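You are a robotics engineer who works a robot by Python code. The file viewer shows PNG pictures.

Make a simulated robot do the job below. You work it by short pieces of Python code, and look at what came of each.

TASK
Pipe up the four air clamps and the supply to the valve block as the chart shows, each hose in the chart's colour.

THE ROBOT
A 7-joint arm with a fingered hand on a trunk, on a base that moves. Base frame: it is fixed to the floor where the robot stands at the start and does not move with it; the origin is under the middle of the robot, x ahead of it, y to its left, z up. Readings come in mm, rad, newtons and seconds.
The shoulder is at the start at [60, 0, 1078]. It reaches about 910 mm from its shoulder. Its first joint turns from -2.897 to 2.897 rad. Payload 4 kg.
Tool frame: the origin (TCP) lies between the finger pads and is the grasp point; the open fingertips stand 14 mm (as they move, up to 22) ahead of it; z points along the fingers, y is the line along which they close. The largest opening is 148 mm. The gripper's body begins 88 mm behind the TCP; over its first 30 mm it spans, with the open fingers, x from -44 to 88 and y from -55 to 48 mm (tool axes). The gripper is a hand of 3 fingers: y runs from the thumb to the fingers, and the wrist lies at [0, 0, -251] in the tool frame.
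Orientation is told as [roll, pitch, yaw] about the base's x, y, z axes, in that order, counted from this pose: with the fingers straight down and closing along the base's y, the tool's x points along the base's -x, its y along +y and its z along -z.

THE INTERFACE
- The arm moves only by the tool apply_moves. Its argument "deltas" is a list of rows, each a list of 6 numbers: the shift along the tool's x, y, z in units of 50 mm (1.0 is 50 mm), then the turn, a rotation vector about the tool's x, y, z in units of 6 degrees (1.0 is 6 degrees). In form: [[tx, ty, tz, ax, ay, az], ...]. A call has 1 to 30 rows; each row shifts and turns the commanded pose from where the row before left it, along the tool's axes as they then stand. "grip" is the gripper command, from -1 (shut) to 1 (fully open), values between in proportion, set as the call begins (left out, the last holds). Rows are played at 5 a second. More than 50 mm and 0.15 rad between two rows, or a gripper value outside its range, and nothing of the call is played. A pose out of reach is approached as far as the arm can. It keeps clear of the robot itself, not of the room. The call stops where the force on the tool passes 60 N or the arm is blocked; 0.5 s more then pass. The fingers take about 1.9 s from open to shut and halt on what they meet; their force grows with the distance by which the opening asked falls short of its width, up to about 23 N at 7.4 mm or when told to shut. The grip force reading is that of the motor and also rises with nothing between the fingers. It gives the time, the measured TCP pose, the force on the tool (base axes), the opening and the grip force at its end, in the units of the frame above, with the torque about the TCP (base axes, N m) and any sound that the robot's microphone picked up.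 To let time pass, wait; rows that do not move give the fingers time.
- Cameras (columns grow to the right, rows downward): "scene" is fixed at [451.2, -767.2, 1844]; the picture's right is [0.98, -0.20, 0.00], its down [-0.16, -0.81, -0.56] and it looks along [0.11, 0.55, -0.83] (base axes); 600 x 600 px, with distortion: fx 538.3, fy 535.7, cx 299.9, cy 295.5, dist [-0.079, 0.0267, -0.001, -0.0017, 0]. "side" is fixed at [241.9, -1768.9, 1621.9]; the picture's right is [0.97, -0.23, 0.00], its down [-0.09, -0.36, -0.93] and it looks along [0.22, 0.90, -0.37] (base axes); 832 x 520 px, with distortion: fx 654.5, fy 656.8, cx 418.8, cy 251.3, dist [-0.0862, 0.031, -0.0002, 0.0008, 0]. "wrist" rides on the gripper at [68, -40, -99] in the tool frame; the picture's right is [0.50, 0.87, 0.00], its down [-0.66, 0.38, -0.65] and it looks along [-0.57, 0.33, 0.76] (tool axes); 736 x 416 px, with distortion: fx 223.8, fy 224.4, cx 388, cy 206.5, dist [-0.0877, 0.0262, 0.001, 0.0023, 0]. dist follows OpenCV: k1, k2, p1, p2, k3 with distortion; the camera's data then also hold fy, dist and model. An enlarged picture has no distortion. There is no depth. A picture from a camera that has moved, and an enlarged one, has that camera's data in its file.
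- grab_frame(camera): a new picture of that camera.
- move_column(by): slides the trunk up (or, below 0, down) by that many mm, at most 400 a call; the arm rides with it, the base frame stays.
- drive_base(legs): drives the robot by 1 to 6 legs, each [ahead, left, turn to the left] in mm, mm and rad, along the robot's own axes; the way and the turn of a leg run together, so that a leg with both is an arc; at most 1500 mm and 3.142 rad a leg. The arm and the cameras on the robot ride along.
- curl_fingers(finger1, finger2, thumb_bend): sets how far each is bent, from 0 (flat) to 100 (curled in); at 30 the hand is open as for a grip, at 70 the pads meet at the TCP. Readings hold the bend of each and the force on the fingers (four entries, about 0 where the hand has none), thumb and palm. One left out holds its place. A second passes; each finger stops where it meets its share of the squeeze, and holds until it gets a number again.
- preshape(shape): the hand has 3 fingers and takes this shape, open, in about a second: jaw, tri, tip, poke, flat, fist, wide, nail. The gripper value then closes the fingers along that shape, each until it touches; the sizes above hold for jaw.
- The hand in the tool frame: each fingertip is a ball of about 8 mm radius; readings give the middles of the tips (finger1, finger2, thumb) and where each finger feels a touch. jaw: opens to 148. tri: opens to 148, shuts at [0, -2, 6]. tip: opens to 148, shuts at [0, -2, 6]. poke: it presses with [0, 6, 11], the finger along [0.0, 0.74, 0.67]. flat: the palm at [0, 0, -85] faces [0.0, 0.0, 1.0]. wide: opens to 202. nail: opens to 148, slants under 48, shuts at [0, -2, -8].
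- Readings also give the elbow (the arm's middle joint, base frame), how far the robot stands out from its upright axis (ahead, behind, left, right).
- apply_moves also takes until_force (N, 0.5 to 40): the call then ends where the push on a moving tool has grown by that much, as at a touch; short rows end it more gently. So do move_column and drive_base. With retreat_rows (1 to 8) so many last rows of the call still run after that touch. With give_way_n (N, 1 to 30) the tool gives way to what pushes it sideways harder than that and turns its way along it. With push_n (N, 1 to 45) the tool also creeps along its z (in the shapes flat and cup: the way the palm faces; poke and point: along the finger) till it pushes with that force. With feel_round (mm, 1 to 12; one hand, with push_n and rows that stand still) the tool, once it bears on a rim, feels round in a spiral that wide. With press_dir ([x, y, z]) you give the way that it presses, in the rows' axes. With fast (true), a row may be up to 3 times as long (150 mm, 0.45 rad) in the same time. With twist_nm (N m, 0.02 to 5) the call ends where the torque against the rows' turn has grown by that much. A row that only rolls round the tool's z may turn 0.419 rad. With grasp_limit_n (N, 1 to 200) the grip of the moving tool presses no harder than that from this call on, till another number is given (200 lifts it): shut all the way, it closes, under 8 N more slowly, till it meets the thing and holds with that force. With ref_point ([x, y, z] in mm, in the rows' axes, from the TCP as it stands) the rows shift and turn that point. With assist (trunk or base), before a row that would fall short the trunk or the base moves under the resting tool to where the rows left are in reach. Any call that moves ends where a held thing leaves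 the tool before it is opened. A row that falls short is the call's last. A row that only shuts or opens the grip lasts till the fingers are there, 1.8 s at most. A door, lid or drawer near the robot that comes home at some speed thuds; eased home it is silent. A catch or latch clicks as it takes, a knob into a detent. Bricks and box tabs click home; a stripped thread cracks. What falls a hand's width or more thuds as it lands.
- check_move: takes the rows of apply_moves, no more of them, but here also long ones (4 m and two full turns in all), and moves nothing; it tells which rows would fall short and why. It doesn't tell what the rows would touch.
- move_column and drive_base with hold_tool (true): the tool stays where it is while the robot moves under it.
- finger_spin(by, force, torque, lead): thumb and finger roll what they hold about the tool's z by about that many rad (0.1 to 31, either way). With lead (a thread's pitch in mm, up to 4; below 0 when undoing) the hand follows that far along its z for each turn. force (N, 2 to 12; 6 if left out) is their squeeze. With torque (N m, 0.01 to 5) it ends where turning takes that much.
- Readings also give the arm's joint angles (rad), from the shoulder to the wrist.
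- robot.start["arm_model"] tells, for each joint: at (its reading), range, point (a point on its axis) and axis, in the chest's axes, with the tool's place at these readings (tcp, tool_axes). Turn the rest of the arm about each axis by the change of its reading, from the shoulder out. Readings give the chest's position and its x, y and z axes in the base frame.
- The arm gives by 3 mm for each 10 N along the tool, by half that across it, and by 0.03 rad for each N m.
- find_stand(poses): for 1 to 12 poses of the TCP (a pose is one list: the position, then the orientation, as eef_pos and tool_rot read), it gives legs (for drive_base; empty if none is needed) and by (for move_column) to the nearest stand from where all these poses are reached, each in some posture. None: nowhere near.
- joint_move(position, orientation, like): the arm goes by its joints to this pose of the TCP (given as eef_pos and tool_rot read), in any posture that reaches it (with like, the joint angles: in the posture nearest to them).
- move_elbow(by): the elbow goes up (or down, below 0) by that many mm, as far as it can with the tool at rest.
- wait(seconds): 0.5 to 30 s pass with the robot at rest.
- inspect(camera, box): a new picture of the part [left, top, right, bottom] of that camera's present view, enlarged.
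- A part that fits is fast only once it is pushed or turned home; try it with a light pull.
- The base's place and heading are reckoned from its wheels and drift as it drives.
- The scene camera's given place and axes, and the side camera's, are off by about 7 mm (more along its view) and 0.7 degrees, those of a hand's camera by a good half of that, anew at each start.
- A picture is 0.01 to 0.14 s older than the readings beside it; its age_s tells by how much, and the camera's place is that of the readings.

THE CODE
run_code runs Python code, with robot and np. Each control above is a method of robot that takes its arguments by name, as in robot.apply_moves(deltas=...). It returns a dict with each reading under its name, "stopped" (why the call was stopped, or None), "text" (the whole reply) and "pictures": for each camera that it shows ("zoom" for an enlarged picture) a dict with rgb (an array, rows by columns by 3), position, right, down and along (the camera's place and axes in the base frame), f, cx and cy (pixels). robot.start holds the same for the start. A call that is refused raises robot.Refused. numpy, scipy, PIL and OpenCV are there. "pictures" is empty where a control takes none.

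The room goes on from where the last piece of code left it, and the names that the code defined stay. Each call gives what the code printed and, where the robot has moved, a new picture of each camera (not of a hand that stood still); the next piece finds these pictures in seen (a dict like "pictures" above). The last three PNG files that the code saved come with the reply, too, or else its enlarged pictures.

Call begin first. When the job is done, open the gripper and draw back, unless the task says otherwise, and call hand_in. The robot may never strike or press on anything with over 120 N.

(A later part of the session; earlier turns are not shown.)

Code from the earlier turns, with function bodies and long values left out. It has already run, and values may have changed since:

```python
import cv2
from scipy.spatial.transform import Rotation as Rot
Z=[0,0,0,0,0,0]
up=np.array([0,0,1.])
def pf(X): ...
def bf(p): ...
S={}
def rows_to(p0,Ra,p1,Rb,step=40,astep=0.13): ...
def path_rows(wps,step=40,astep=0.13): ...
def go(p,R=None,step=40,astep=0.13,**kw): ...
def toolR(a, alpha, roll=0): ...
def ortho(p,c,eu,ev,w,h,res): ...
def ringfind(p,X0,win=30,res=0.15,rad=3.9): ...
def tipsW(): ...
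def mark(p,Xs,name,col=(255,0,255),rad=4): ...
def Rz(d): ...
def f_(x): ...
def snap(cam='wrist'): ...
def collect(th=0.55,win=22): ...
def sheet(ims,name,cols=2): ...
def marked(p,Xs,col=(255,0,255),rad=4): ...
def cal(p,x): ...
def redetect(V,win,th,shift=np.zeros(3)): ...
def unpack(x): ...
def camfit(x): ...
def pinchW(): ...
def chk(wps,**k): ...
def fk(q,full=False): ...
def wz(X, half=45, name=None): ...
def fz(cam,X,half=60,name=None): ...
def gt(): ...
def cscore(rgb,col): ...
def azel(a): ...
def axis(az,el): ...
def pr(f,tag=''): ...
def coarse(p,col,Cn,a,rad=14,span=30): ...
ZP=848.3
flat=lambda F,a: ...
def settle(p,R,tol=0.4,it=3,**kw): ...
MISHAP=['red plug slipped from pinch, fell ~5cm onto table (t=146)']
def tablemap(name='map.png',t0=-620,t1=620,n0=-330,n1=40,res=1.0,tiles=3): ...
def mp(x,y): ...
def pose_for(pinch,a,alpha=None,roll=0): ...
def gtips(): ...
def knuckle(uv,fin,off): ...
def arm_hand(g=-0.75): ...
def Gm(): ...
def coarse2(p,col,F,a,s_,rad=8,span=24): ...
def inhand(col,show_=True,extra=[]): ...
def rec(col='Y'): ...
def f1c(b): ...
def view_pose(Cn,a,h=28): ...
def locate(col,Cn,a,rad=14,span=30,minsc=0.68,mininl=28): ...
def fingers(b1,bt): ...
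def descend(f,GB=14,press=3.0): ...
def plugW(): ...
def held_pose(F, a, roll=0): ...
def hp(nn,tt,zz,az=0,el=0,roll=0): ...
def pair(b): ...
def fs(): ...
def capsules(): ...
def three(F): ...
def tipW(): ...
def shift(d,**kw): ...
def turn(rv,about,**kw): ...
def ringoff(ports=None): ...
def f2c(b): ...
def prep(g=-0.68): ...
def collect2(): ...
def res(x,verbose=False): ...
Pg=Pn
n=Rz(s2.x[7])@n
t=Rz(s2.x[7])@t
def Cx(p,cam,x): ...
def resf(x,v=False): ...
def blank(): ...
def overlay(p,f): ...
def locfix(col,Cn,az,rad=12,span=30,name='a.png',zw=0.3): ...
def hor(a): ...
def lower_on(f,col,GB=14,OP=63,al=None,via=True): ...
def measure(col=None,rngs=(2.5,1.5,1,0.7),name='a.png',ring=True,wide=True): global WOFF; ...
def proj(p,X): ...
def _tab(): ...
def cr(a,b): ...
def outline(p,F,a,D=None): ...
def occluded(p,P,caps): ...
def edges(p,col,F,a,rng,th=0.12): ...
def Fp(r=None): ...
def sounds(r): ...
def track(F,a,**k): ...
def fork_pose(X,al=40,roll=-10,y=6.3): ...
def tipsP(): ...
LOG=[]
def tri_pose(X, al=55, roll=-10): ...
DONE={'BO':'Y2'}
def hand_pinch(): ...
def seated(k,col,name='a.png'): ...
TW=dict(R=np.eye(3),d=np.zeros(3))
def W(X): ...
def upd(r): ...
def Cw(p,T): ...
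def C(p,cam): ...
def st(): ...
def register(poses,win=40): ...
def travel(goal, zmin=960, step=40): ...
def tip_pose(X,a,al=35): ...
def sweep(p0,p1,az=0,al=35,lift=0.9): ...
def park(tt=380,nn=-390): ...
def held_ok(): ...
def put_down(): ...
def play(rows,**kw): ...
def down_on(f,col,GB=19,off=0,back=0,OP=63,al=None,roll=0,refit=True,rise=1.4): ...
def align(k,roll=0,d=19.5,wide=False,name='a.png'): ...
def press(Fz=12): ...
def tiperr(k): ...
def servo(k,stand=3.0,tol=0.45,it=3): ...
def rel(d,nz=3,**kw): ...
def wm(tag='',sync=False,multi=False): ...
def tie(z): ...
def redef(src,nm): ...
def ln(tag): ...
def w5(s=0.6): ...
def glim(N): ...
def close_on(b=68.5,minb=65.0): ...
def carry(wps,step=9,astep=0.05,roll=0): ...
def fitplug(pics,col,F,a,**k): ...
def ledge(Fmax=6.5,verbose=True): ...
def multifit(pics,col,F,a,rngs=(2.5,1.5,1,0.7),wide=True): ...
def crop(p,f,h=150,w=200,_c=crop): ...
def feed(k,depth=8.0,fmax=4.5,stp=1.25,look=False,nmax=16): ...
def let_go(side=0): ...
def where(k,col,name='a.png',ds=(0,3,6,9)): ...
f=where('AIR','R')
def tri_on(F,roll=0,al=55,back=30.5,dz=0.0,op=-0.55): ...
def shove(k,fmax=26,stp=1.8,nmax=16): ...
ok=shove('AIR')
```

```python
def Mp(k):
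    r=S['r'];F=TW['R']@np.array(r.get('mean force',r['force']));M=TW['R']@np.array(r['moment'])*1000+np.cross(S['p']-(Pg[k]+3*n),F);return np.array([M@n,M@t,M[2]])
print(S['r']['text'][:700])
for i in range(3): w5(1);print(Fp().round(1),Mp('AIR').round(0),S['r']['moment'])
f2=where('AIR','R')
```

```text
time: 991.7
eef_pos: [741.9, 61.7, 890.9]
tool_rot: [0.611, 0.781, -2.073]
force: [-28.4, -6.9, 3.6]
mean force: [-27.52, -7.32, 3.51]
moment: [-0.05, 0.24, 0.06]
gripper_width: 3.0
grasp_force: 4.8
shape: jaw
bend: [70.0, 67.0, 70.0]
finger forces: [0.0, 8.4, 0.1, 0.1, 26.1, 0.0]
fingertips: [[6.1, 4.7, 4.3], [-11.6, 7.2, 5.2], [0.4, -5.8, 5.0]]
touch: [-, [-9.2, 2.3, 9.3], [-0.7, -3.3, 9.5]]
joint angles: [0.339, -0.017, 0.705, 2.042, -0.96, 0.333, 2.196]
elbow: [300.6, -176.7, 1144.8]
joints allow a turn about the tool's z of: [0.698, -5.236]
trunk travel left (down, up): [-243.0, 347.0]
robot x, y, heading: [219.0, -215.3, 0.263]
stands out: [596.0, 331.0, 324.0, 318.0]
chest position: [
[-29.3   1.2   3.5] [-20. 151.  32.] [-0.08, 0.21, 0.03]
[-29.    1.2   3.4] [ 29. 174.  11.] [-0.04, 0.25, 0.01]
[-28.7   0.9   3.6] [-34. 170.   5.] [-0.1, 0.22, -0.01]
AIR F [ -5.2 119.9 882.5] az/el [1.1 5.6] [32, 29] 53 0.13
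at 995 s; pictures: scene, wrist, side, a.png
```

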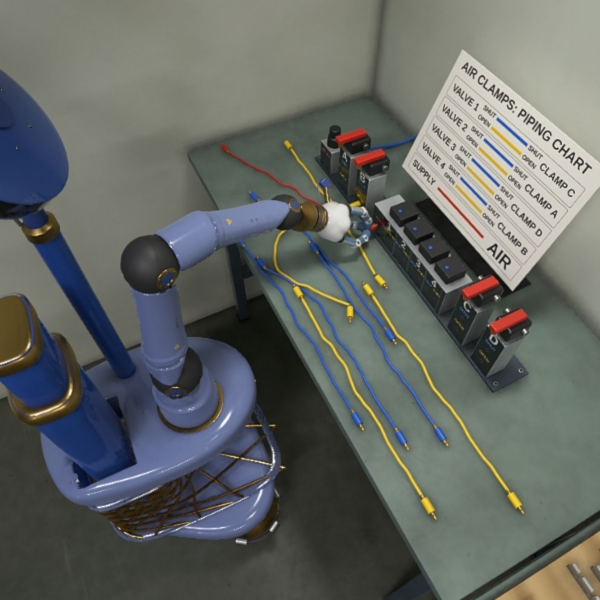

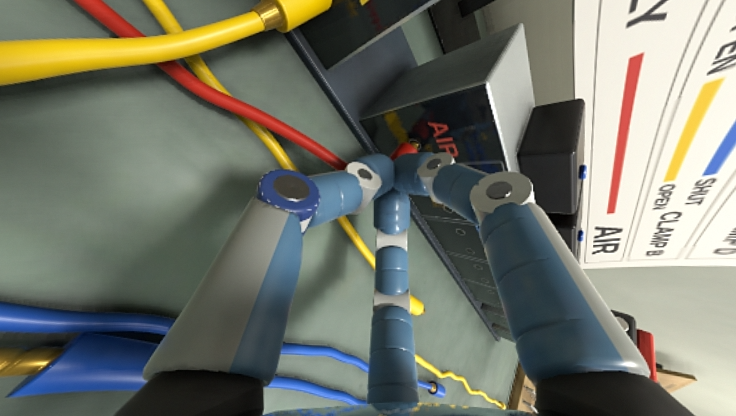

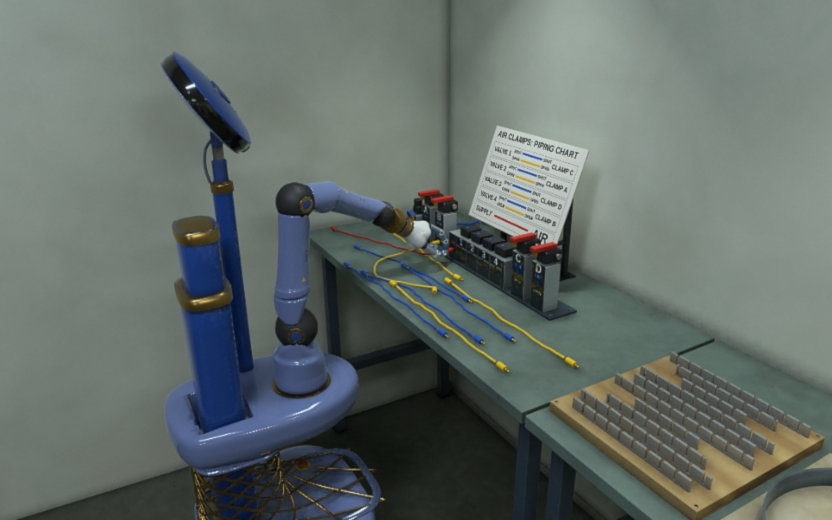

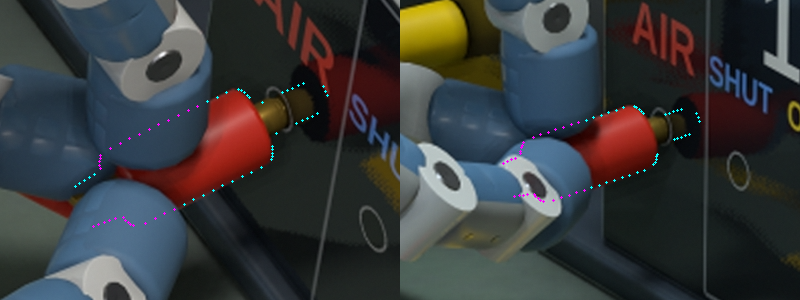

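```python
nl=len(LOG);rel(-n*3)
for i in range(10):
    M=Mp('AIR');lat=np.clip(np.array([-M[2],M[1]])/130,-0.9,0.9)
    print('F',Fp().round(1),'M',M.round(0),'ff',[S['r']['finger forces'][j] for j in (0,1,4)])
    if len(LOG)>nl or (np.hypot(M[1],M[2])<35 and Fp()[0]<-24): break
    rel(lat[0]*t+lat[1]*up+n*(1.0 if np.hypot(M[1],M[2])<60 and Fp()[0]>-24 else 0),nz=4)
f2=where('AIR','R')
```

```text
F [-20.5   2.3   3.5] M [ 34. 140. -20.] ff [0.1, 6.3, 22.5]
F [-20.3   2.6   3.5] M [ 16. 126. -21.] ff [0.1, 6.2, 22.3]
F [-19.7   1.4   2.4] M [ -6. 126.  -4.] ff [0.1, 7.0, 20.3]
F [-19.3   0.9   2.3] M [17. 96. 16.] ff [0.0, 7.3, 19.6]
F [-18.1   2.3   2.4] M [-13. 119. -45.] ff [0.0, 6.4, 19.8]
F [-11.7   1.4   1.4] M [  2.  15. -16.] ff [0.0, 4.8, 14.4]
  !! heard snap at 1002.3
F [-10.9   1.6   1.2] M [27. 37. 25.] ff [0.0, 4.4, 14.4]
AIR F [1.000e-01 1.199e+02 8.833e+02] az/el [-0.1  1.2] [24, 28] 45 0.12
at 1002 s; pictures: scene, wrist, side, a.png
```

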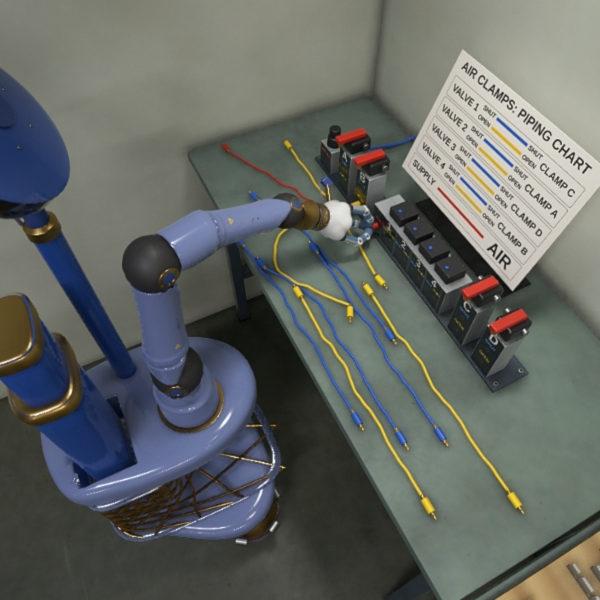

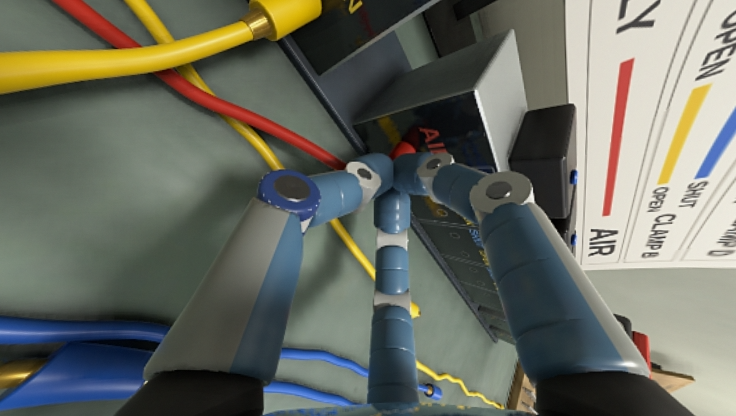

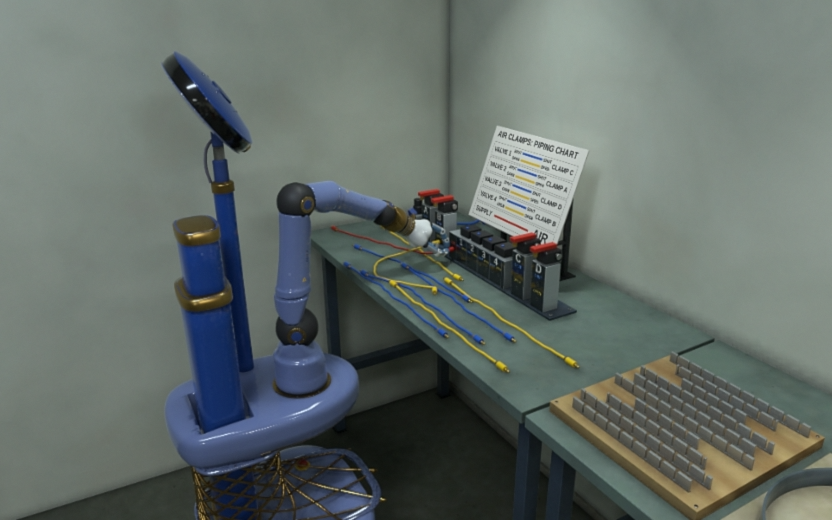

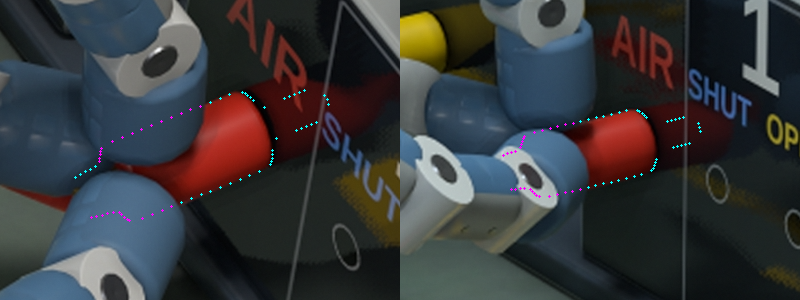

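```python
def tri_off(roll=0):
    uu=Rot.from_rotvec(n*np.radians(roll)).apply(up)
    rel(-n*min(7,max(2,-Fp()[0]*0.45)),nz=1);upd(robot.apply_moves(deltas=[Z]*2,grip=-0.6));rel(-n*5+uu*15,step=6,nz=0);rel(-n*30+uu*35,step=15,nz=0);rel(-n*30+up*30,step=25,nz=0)
tri_off();hand_pinch();park();DONE['AIR']='R';seated('AIR','R');tablemap()
```

```text
AIR F [-1.000e-01  1.200e+02  8.837e+02] az/el [-0.5  2.5] [58, 56] 106 0.11
at 1016 s; pictures: scene, wrist, side, a.png, map.png
```

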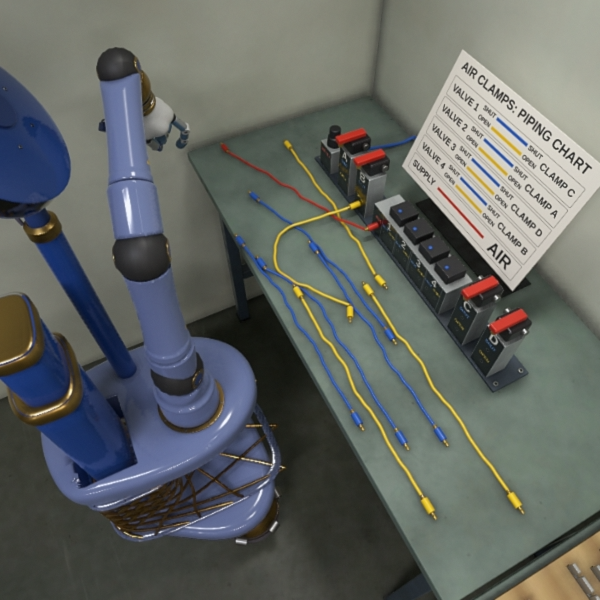

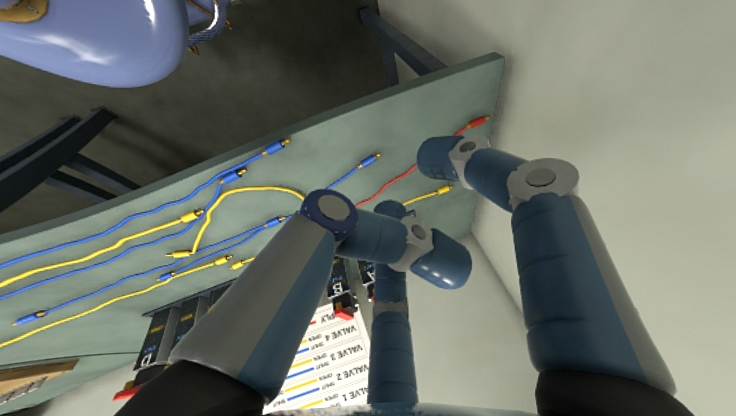

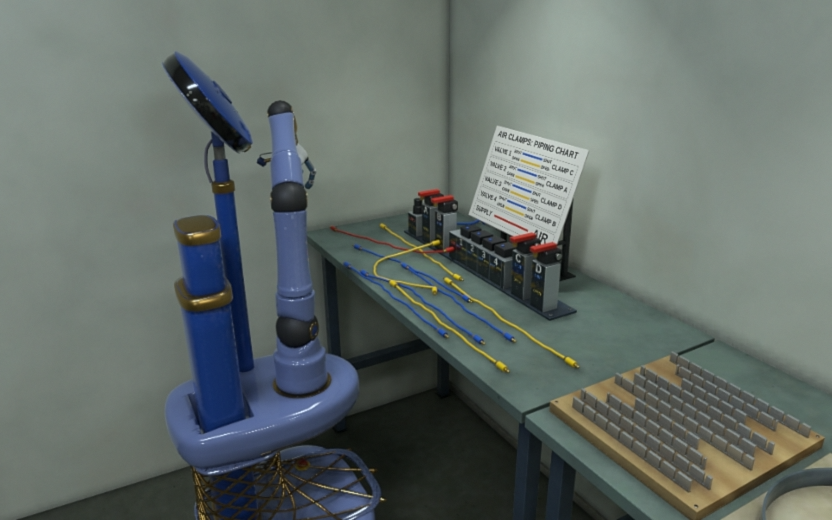

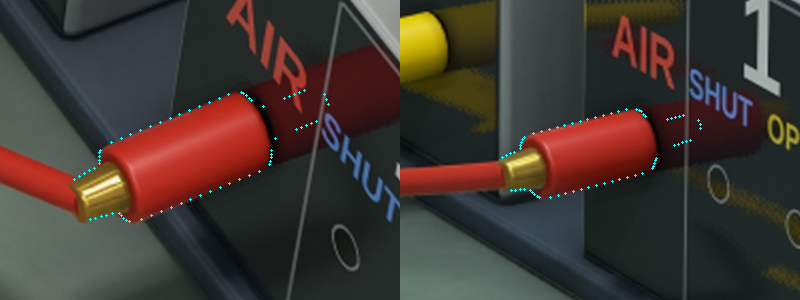

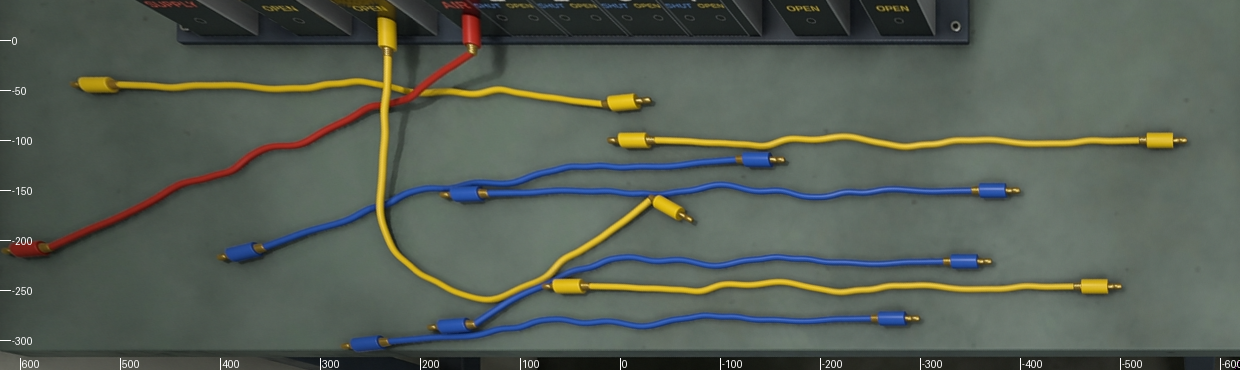

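```python
np.set_printoptions(suppress=True)
def pick(col,nt,az,GB=17,lim=11,rise=2.0,lift=9,rad=12,zw=0.3,hand_az=None,f=None,**kw):
    f=f or locfix(col,bf([*nt,848]),az,rad=rad,zw=zw,name='b.png')
    if f['inl']<45: raise RuntimeError('poor fix')
    if hand_az is not None:
        c0=f['F']-13*f['a'];a=axis(np.radians(hand_az),0);f=dict(F=c0+13*a,a=a);kw['refit']=False
    glim(lim);F,a=down_on(f,col,GB=GB,rise=rise,**kw)
    if not close_on(): raise RuntimeError('no hold')
    rel(up*lift,step=3,nz=1);wm('held',multi=True,sync=True)
    if min(S['r']['finger forces'][:2])<1.5: raise RuntimeError('lost')
def put_down():
    F,a=plugW();dz=(F-13*a)[2]-ZP
    if dz>8: rel(-up*(dz-6),step=5,nz=0)
    upd(robot.apply_moves(deltas=path_rows([(S['p']-up*11,None)],step=1.5),until_force=1.5));rel(up*0.8,nz=0)
    S['holding']=False;pair(63);rel(up*30,step=10,nz=0)
pick('B',(-150,-371),-90)
carry([(-152,-490,857,-90)]);put_down();go(S['p']+up*60-n*30+t*30);park();tablemap()
```

```text
fix 0.80 F [-151.2 -387.1  847.7] az/el [-90.3   0.6] [73, 63] 104 0.14
wrist F [-151.  -388.7  848.1] az/el [-89.3   1.2] [58] 50 0.09
down [[-135.2, -373.7, 850.5], [-170.7, -371.7, 851.7]] [ 0.4 -0.   2.2] stopped in row 9: th
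bend [66.0, 65.0] ff [4.3, 4.2] gap 26.9 tips z [851.4 850.3] F [-0.1  0.1  2.3]
held behind 12.6 side -0.1 low 0.0 yaw 7.9 alpha 35.3 inl 23 gap 25.9 ff [3.0, 3.4] F [ 0.2 -0.3 -0.8]
(-152, -490, 857, -90) F [ 0.5 -0.5 -0.8] ff [2.9, 3.1] gap 25.9
at 1046 s; pictures: scene, wrist, side, b.png, map.png
```

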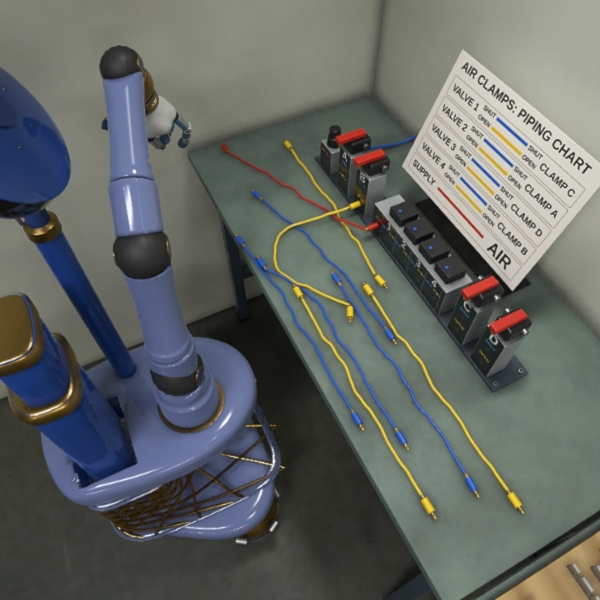

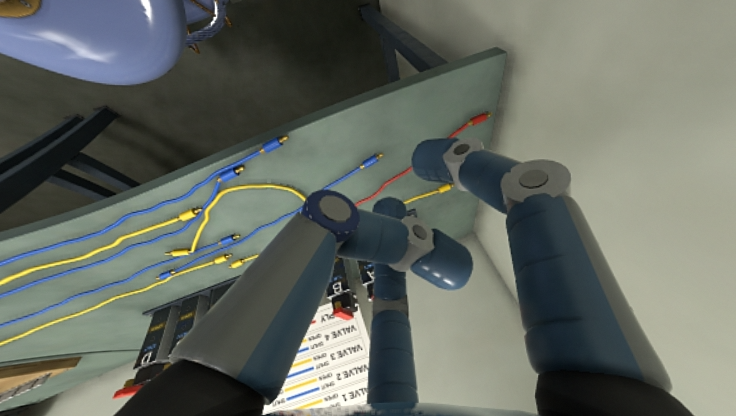

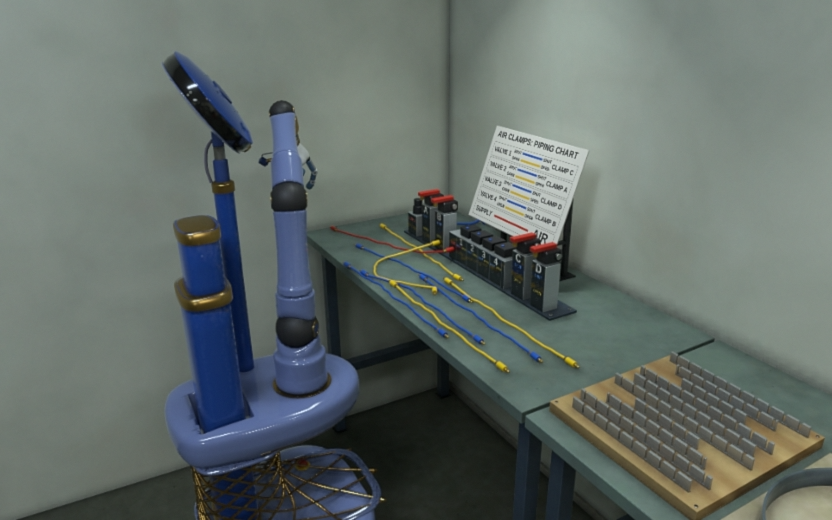

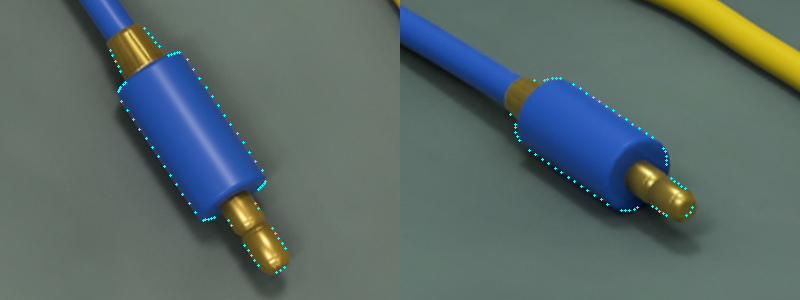

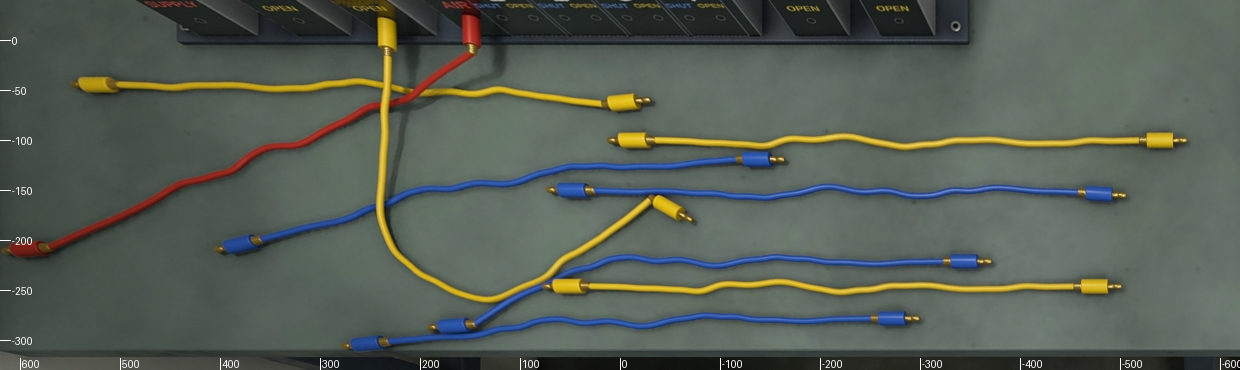

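```python
pick('B',(-151,47),90,off=3)
carry([(-140,70,870,75),(-110,75,872,50),(-65,66,868,22),(-21,55,860,0)],step=8);wm(sync=True,multi=True);f=measure(ring=False,wide=True)
```

```text
fix 0.72 F [-150.9   56.7  847.7] az/el [89.3  0.1] [67, 50] 107 0.07
wrist F [-148.9   57.   847.9] az/el [89.5  0.3] [51] 49 0.06
down [[-172.8, 44.1, 850.9], [-135.6, 43.7, 851.6]] [ 0.1 -0.4  0.6] stopped in row 13: t
bend [66.0, 66.0] ff [4.0, 4.3] gap 25.0 tips z [849.6 850.3] F [-0.1  0.2  1.5]
held behind 12.9 side 0.5 low 2.9 yaw -2.9 alpha 34.6 inl 34 gap 24.3 ff [4.3, 4.5] F [ 0.4  0.1 -0.1]
(-140, 70, 870, 75) F [-0.3  0.4  0. ] ff [4.3, 4.6] gap 24.3
(-110, 75, 872, 50) F [ 0.6  0.2 -0.8] ff [4.4, 4.8] gap 24.1
STOPPED stopped in row 8: the held thing left the tool; the commanded pose is now the measured one
(-65, 66, 868, 22) F [ 0.1 -0.2  0.1] ff [0.1, 0.0] gap 15.3
Traceback (most recent call last):
  File "code127", line 2, in <module>
    carry([(-140,70,870,75),(-110,75,872,50),(-65,66,868,22),(-21,55,860,0)],step=8);wm(sync=True,multi=True);f=measure(ring=False,wide=True)
    ~~~~~^^^^^^^^^^^^^^^^^^^^^^^^^^^^^^^^^^^^^^^^^^^^^^^^^^^^^^^^^^^^^^^^^^^^^^^^^^^
  File "code110", line 15, in carry
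    if r['stopped']: raise RuntimeError(r['stopped'])
                     ^^^^^^^^^^^^^^^^^^^^^^^^^^^^^^^^
RuntimeError: stopped in row 8: the held thing left the tool; the commanded pose is now the measured one
at 1065 s; pictures: scene, wrist, side, b.png
```

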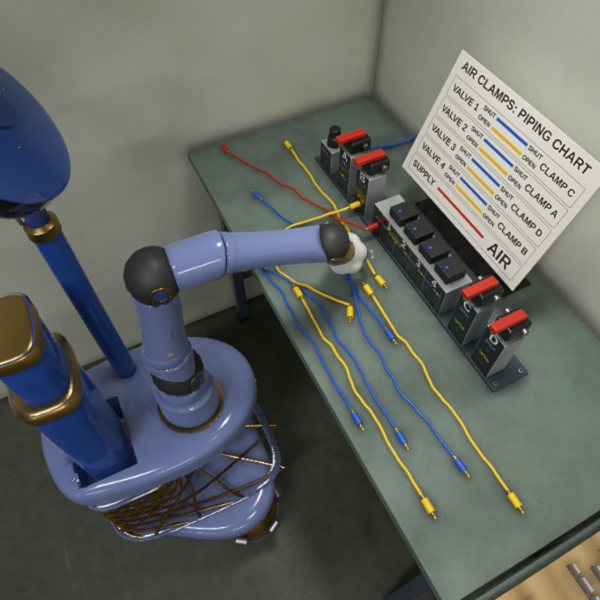

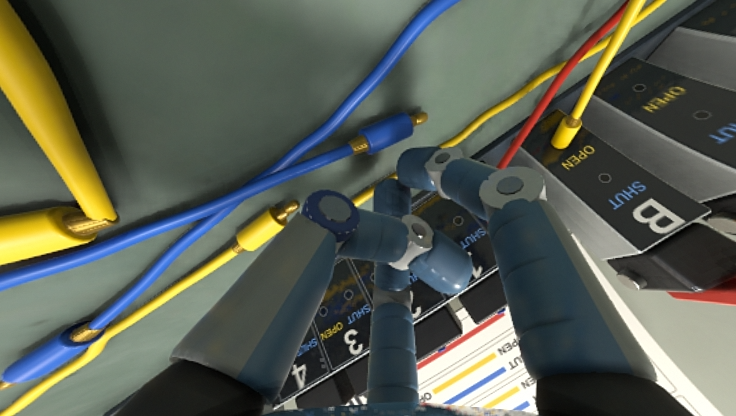

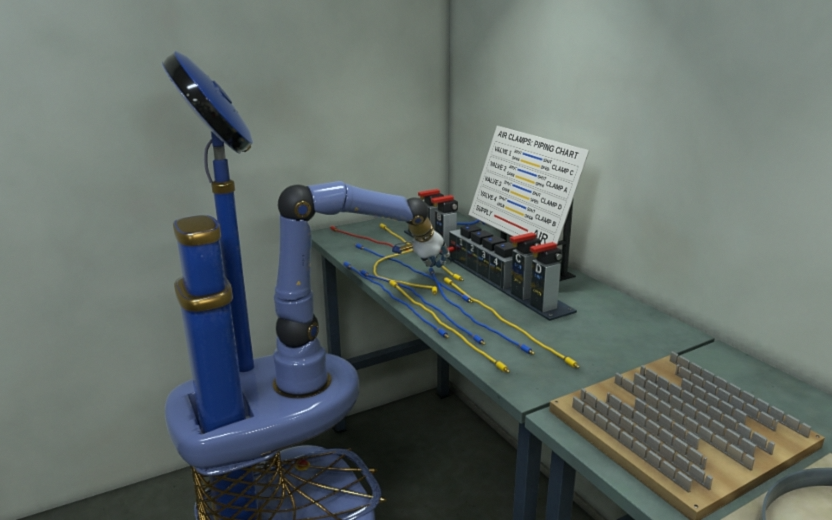

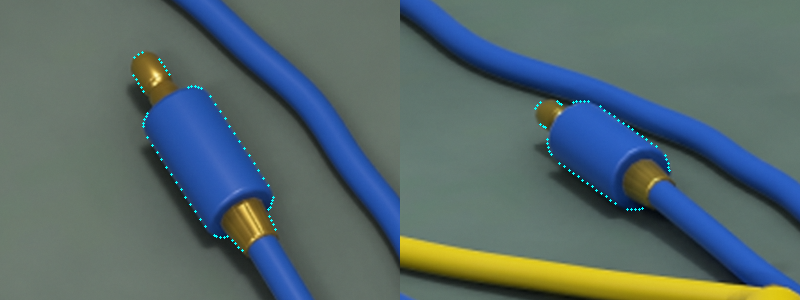

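```python
MISHAP.append('blue plug slipped while being turned, fell 2 cm (t=1064)')
S['holding']=False;pair(63);rel(up*40,step=15);park();tablemap(t0=-300,t1=300,n0=-300,n1=40,res=0.6,tiles=2)
f=locfix('B',bf([-105,75,848]),72,rad=25)
```

```text
fix 0.66 F [-100.9   84.9  847.8] az/el [69.7 -3.3] [63, 47] 92 0.12
at 1071 s; pictures: scene, wrist, side, map.png, a.png
```

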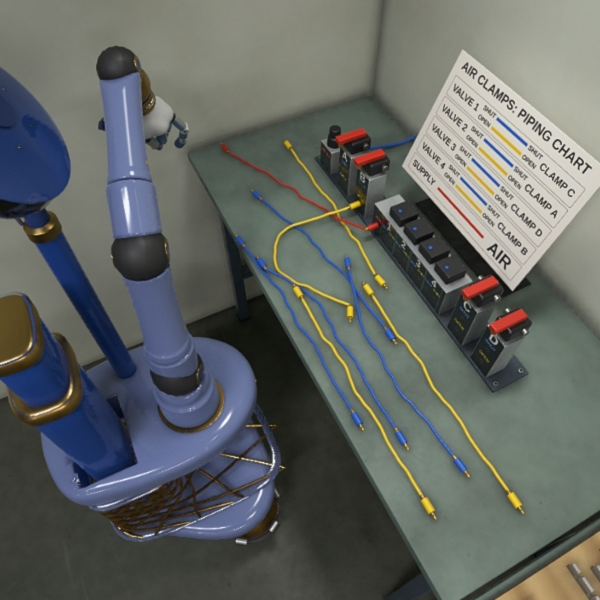

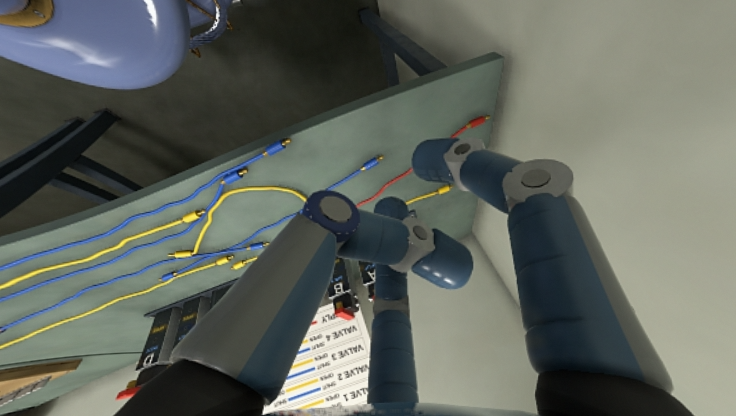

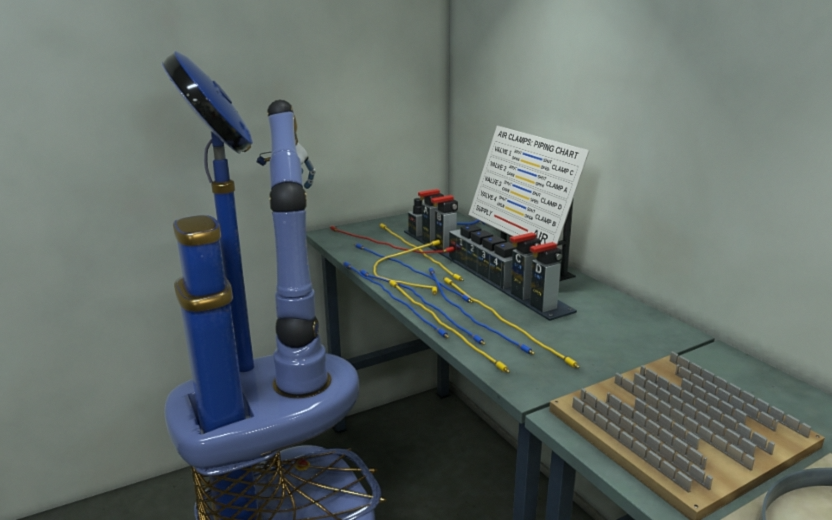

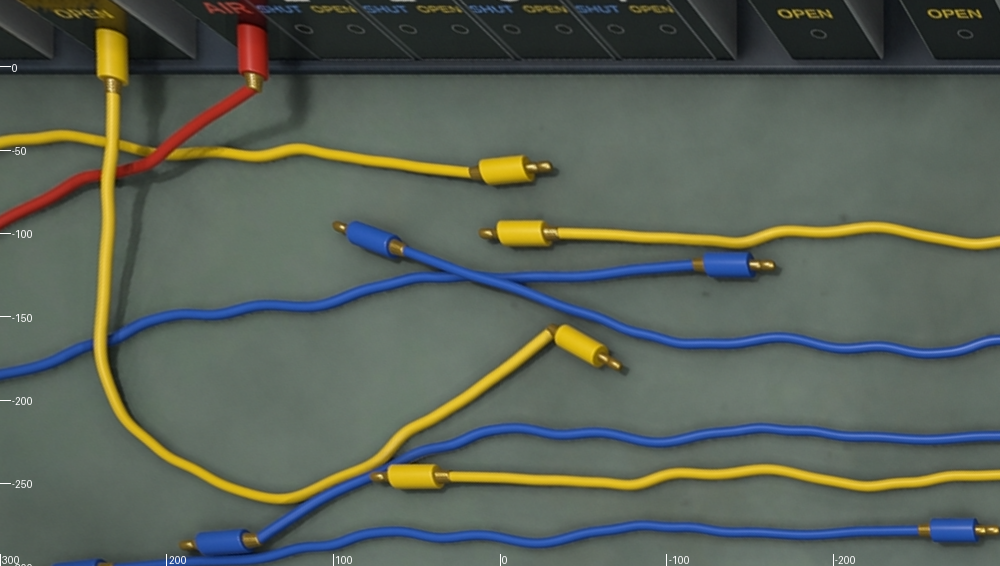

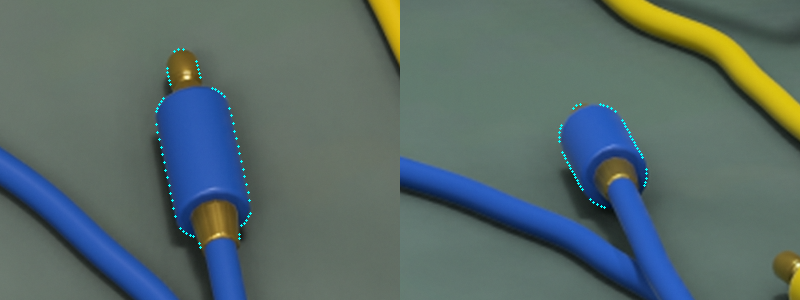

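```python
sweep((-123,92),(-88,86),az=0);pair(62);park();tablemap(t0=-300,t1=300,n0=-300,n1=40,res=0.6,tiles=2)
```

```text
touch at 849.9 [-0.9 -0.8  0.7]
swept to [-88.5  86.4 852.1] [-0.   1.   0.6]
at 1089 s; pictures: scene, wrist, side, map.png
```

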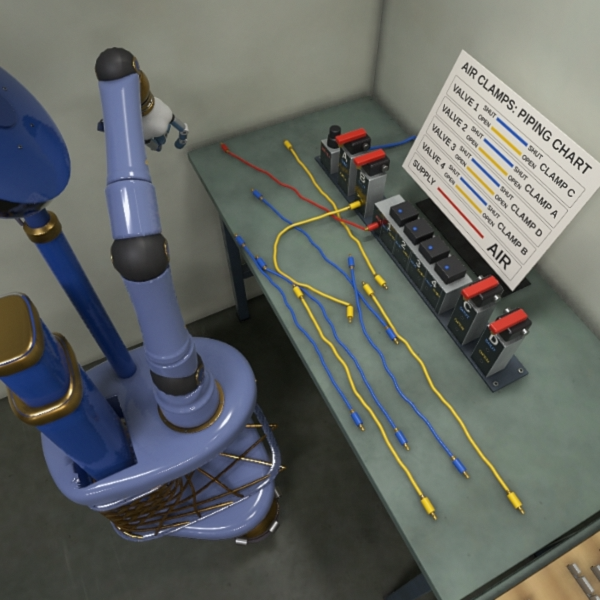

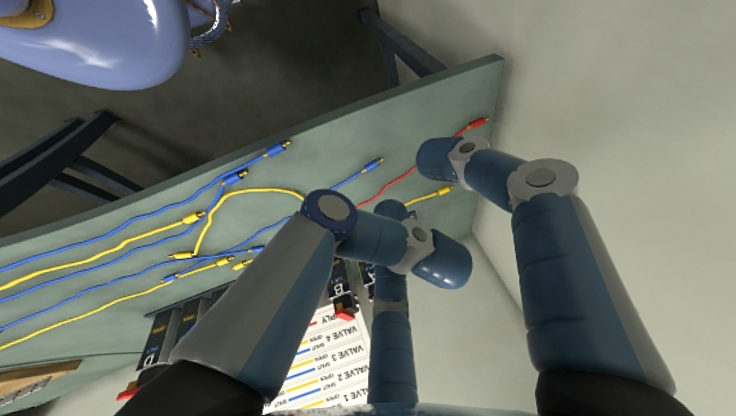

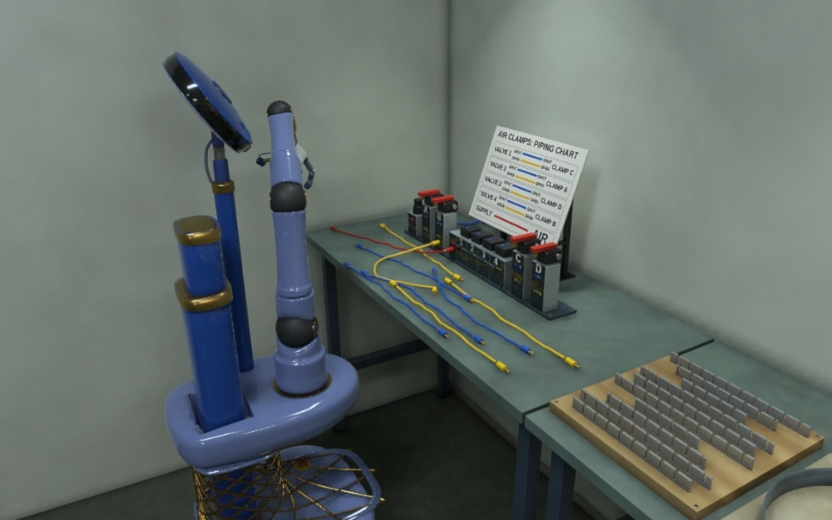

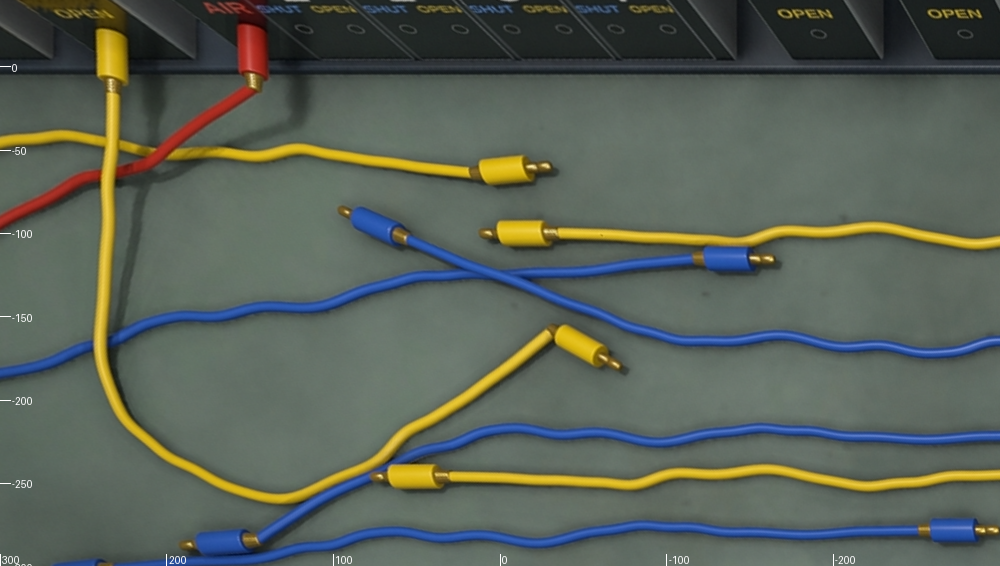

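```python
pick('B',(-97,73),65,lim=200,rise=1.8,GB=17)
for w in [(-120,70,862,65),(-140,50,864,45),(-135,45,866,25),(-90,52,866,10),(-21,55,860,0)]:
    carry([w],step=8);wm(sync=False)
wm(sync=True,multi=True);f=measure(ring=False,wide=True)
```

```text
fix 0.67 F [-92.2  82.2 847.6] az/el [66.2 -3.3] [63, 45] 89 0.1
wrist F [-89.6  83.2 848.1] az/el [67.  -2.7] [46] 42 0.12
down [[-112.5, 79.7, 851.8], [-80.5, 65.2, 850.5]] [-0.   0.6  1. ] stopped in row 9: th
bend [67.0, 67.0] ff [10.5, 10.2] gap 24.5 tips z [850.5 851.7] F [0.5 0.4 2.7]
held behind 12.8 side 1.1 low 2.5 yaw -1.9 alpha 34.3 inl 34 gap 23.5 ff [9.2, 9.4] F [-0.4 -0.1  0.3]
(-120, 70, 862, 65) F [-0.1  0.6  0.6] ff [9.2, 9.4] gap 23.5
 behind 13.1 side 0.9 low 2.8 yaw -0.9 alpha 33.7 inl 34 gap 23.5 ff [9.2, 9.4] F [-0.1  0.6  0.6]
(-140, 50, 864, 45) F [ 0.7  0.1 -1. ] ff [9.1, 9.1] gap 23.5
 behind 13.2 side 1.0 low 2.8 yaw -0.7 alpha 33.9 inl 32 gap 23.5 ff [9.1, 9.1] F [ 0.7  0.1 -1. ]
(-135, 45, 866, 25) F [ 0.5 -0.5 -0.7] ff [8.9, 9.3] gap 23.5
 behind 12.9 side 1.0 low 3.2 yaw 1.6 alpha 34.2 inl 30 gap 23.5 ff [8.9, 9.3] F [ 0.5 -0.5 -0.7]
STOPPED stopped in row 6: the held thing left the tool; the commanded pose is now the measured one
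(-90, 52, 866, 10) F [ 0.7 -0.2 -0.2] ff [0.0, 0.0] gap 18.0
Traceback (most recent call last):
  File "code130", line 3, in <module>
    carry([w],step=8);wm(sync=False)
    ~~~~~^^^^^^^^^^^^
  File "code110", line 15, in carry
    if r['stopped']: raise RuntimeError(r['stopped'])
                     ^^^^^^^^^^^^^^^^^^^^^^^^^^^^^^^^
RuntimeError: stopped in row 6: the held thing left the tool; the commanded pose is now the measured one
at 1110 s; pictures: scene, wrist, side, b.png
```

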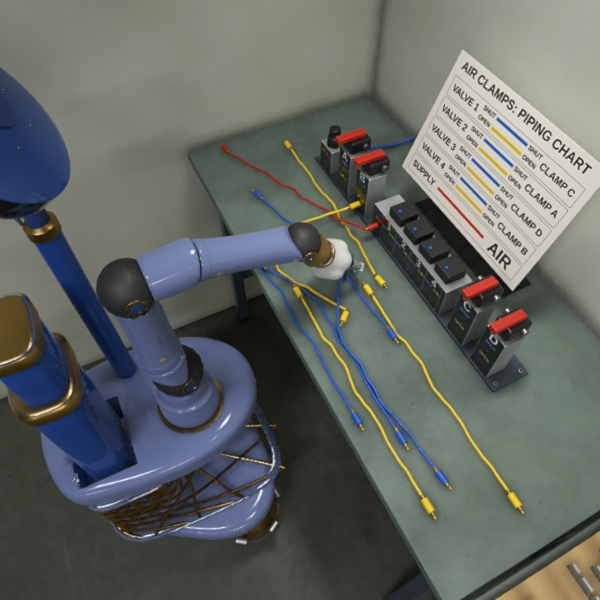

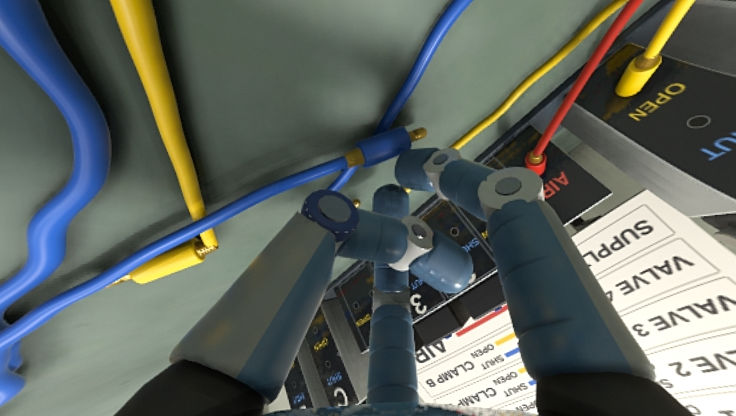

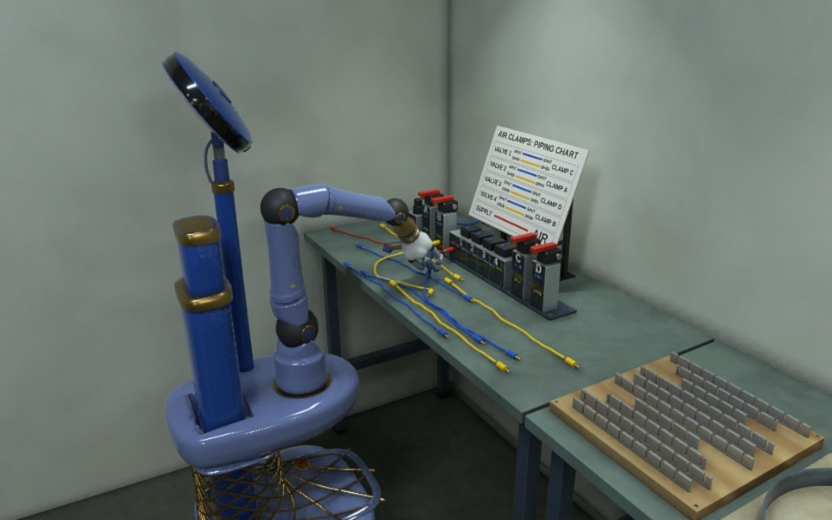

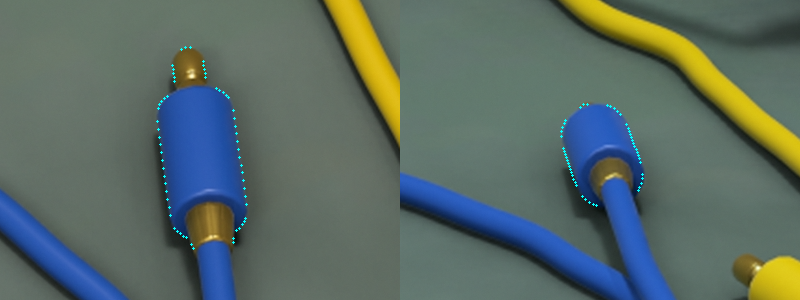

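```python
MISHAP.append('blue plug slipped again while being turned, fell 2 cm (t=1109)')
S['holding']=False;pair(63);rel(up*40,step=15);park();tablemap()
f=locfix('B',bf([-122,58,851]),48,rad=25,zw=0.02)
```

```text
fix 0.68 F [-119.5   62.8  852.6] az/el [48.7  0.5] [59, 45] 83 0.15
at 1116 s; pictures: scene, wrist, side, map.png, a.png
```

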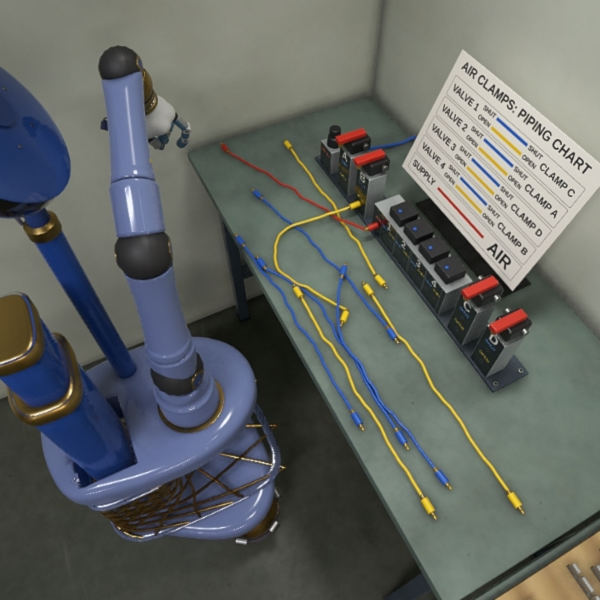

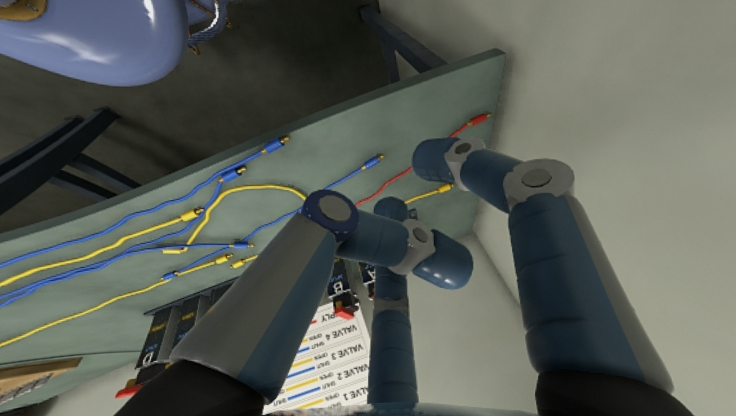

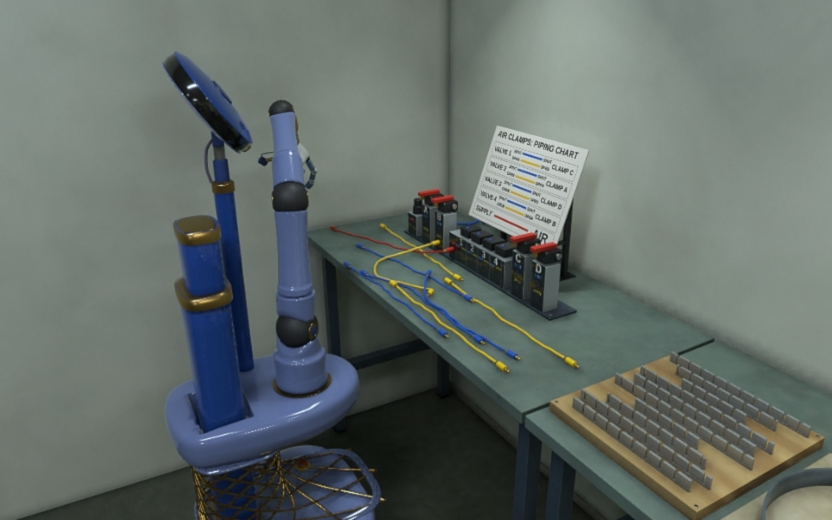

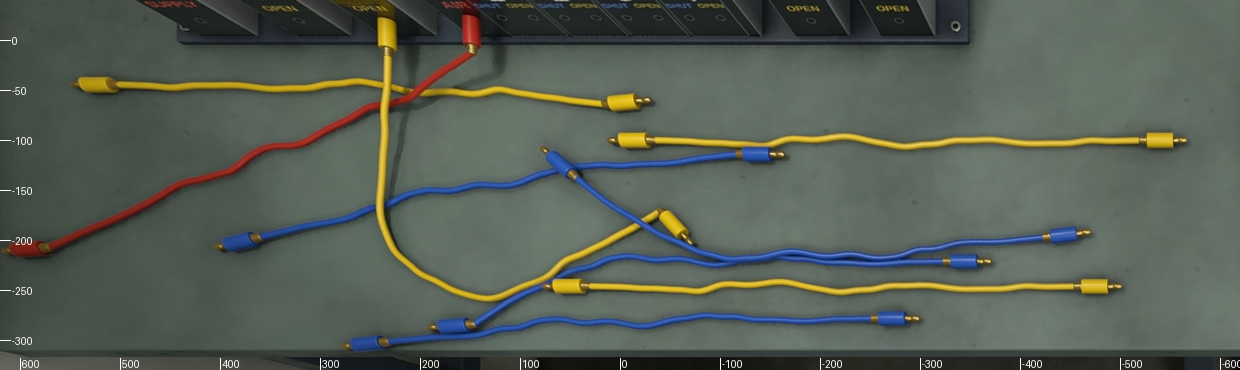

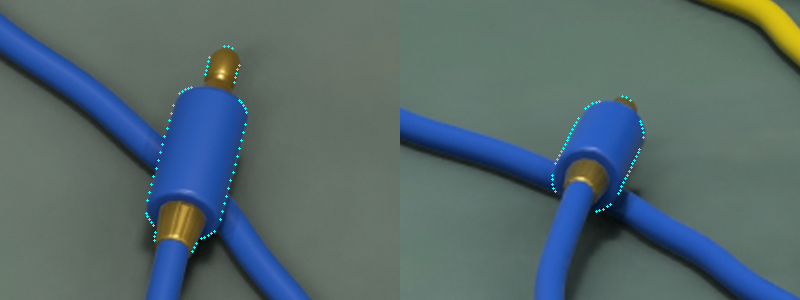

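```python
pick('B',None,None,f=f,lim=200,rise=4.4,GB=15.5,lift=6);f=measure(ring=False,wide=False)
```

```text
wrist F [-118.4   62.2  852.6] az/el [50.4  0.4] [48] 43 0.05
down [[-141.9, 63.5, 850.7], [-112.3, 42.7, 849.6]] [-0.   0.1  2. ] stopped in row 10: t
bend [67.0, 66.0] ff [8.7, 9.4] gap 25.5 tips z [851.5 851.9] F [ 0.2 -0.3  1.4]
held behind 14.7 side -0.3 low 0.6 yaw 3.3 alpha 34.2 inl 29 gap 24.2 ff [8.9, 8.9] F [-0.2 -0.2  0.6]
held F [-121.6   61.3  857.5] az/el [52.1  0.4] [32, 12, 0] 38 0.05
   tip [-113.    72.3  857.6] yaw/alpha [ 2.5 34.6] pinch behind 11.6 side -0.7 above -0.3 woff [0. 0. 0.]
at 1129 s; pictures: scene, wrist, side, a.png
```

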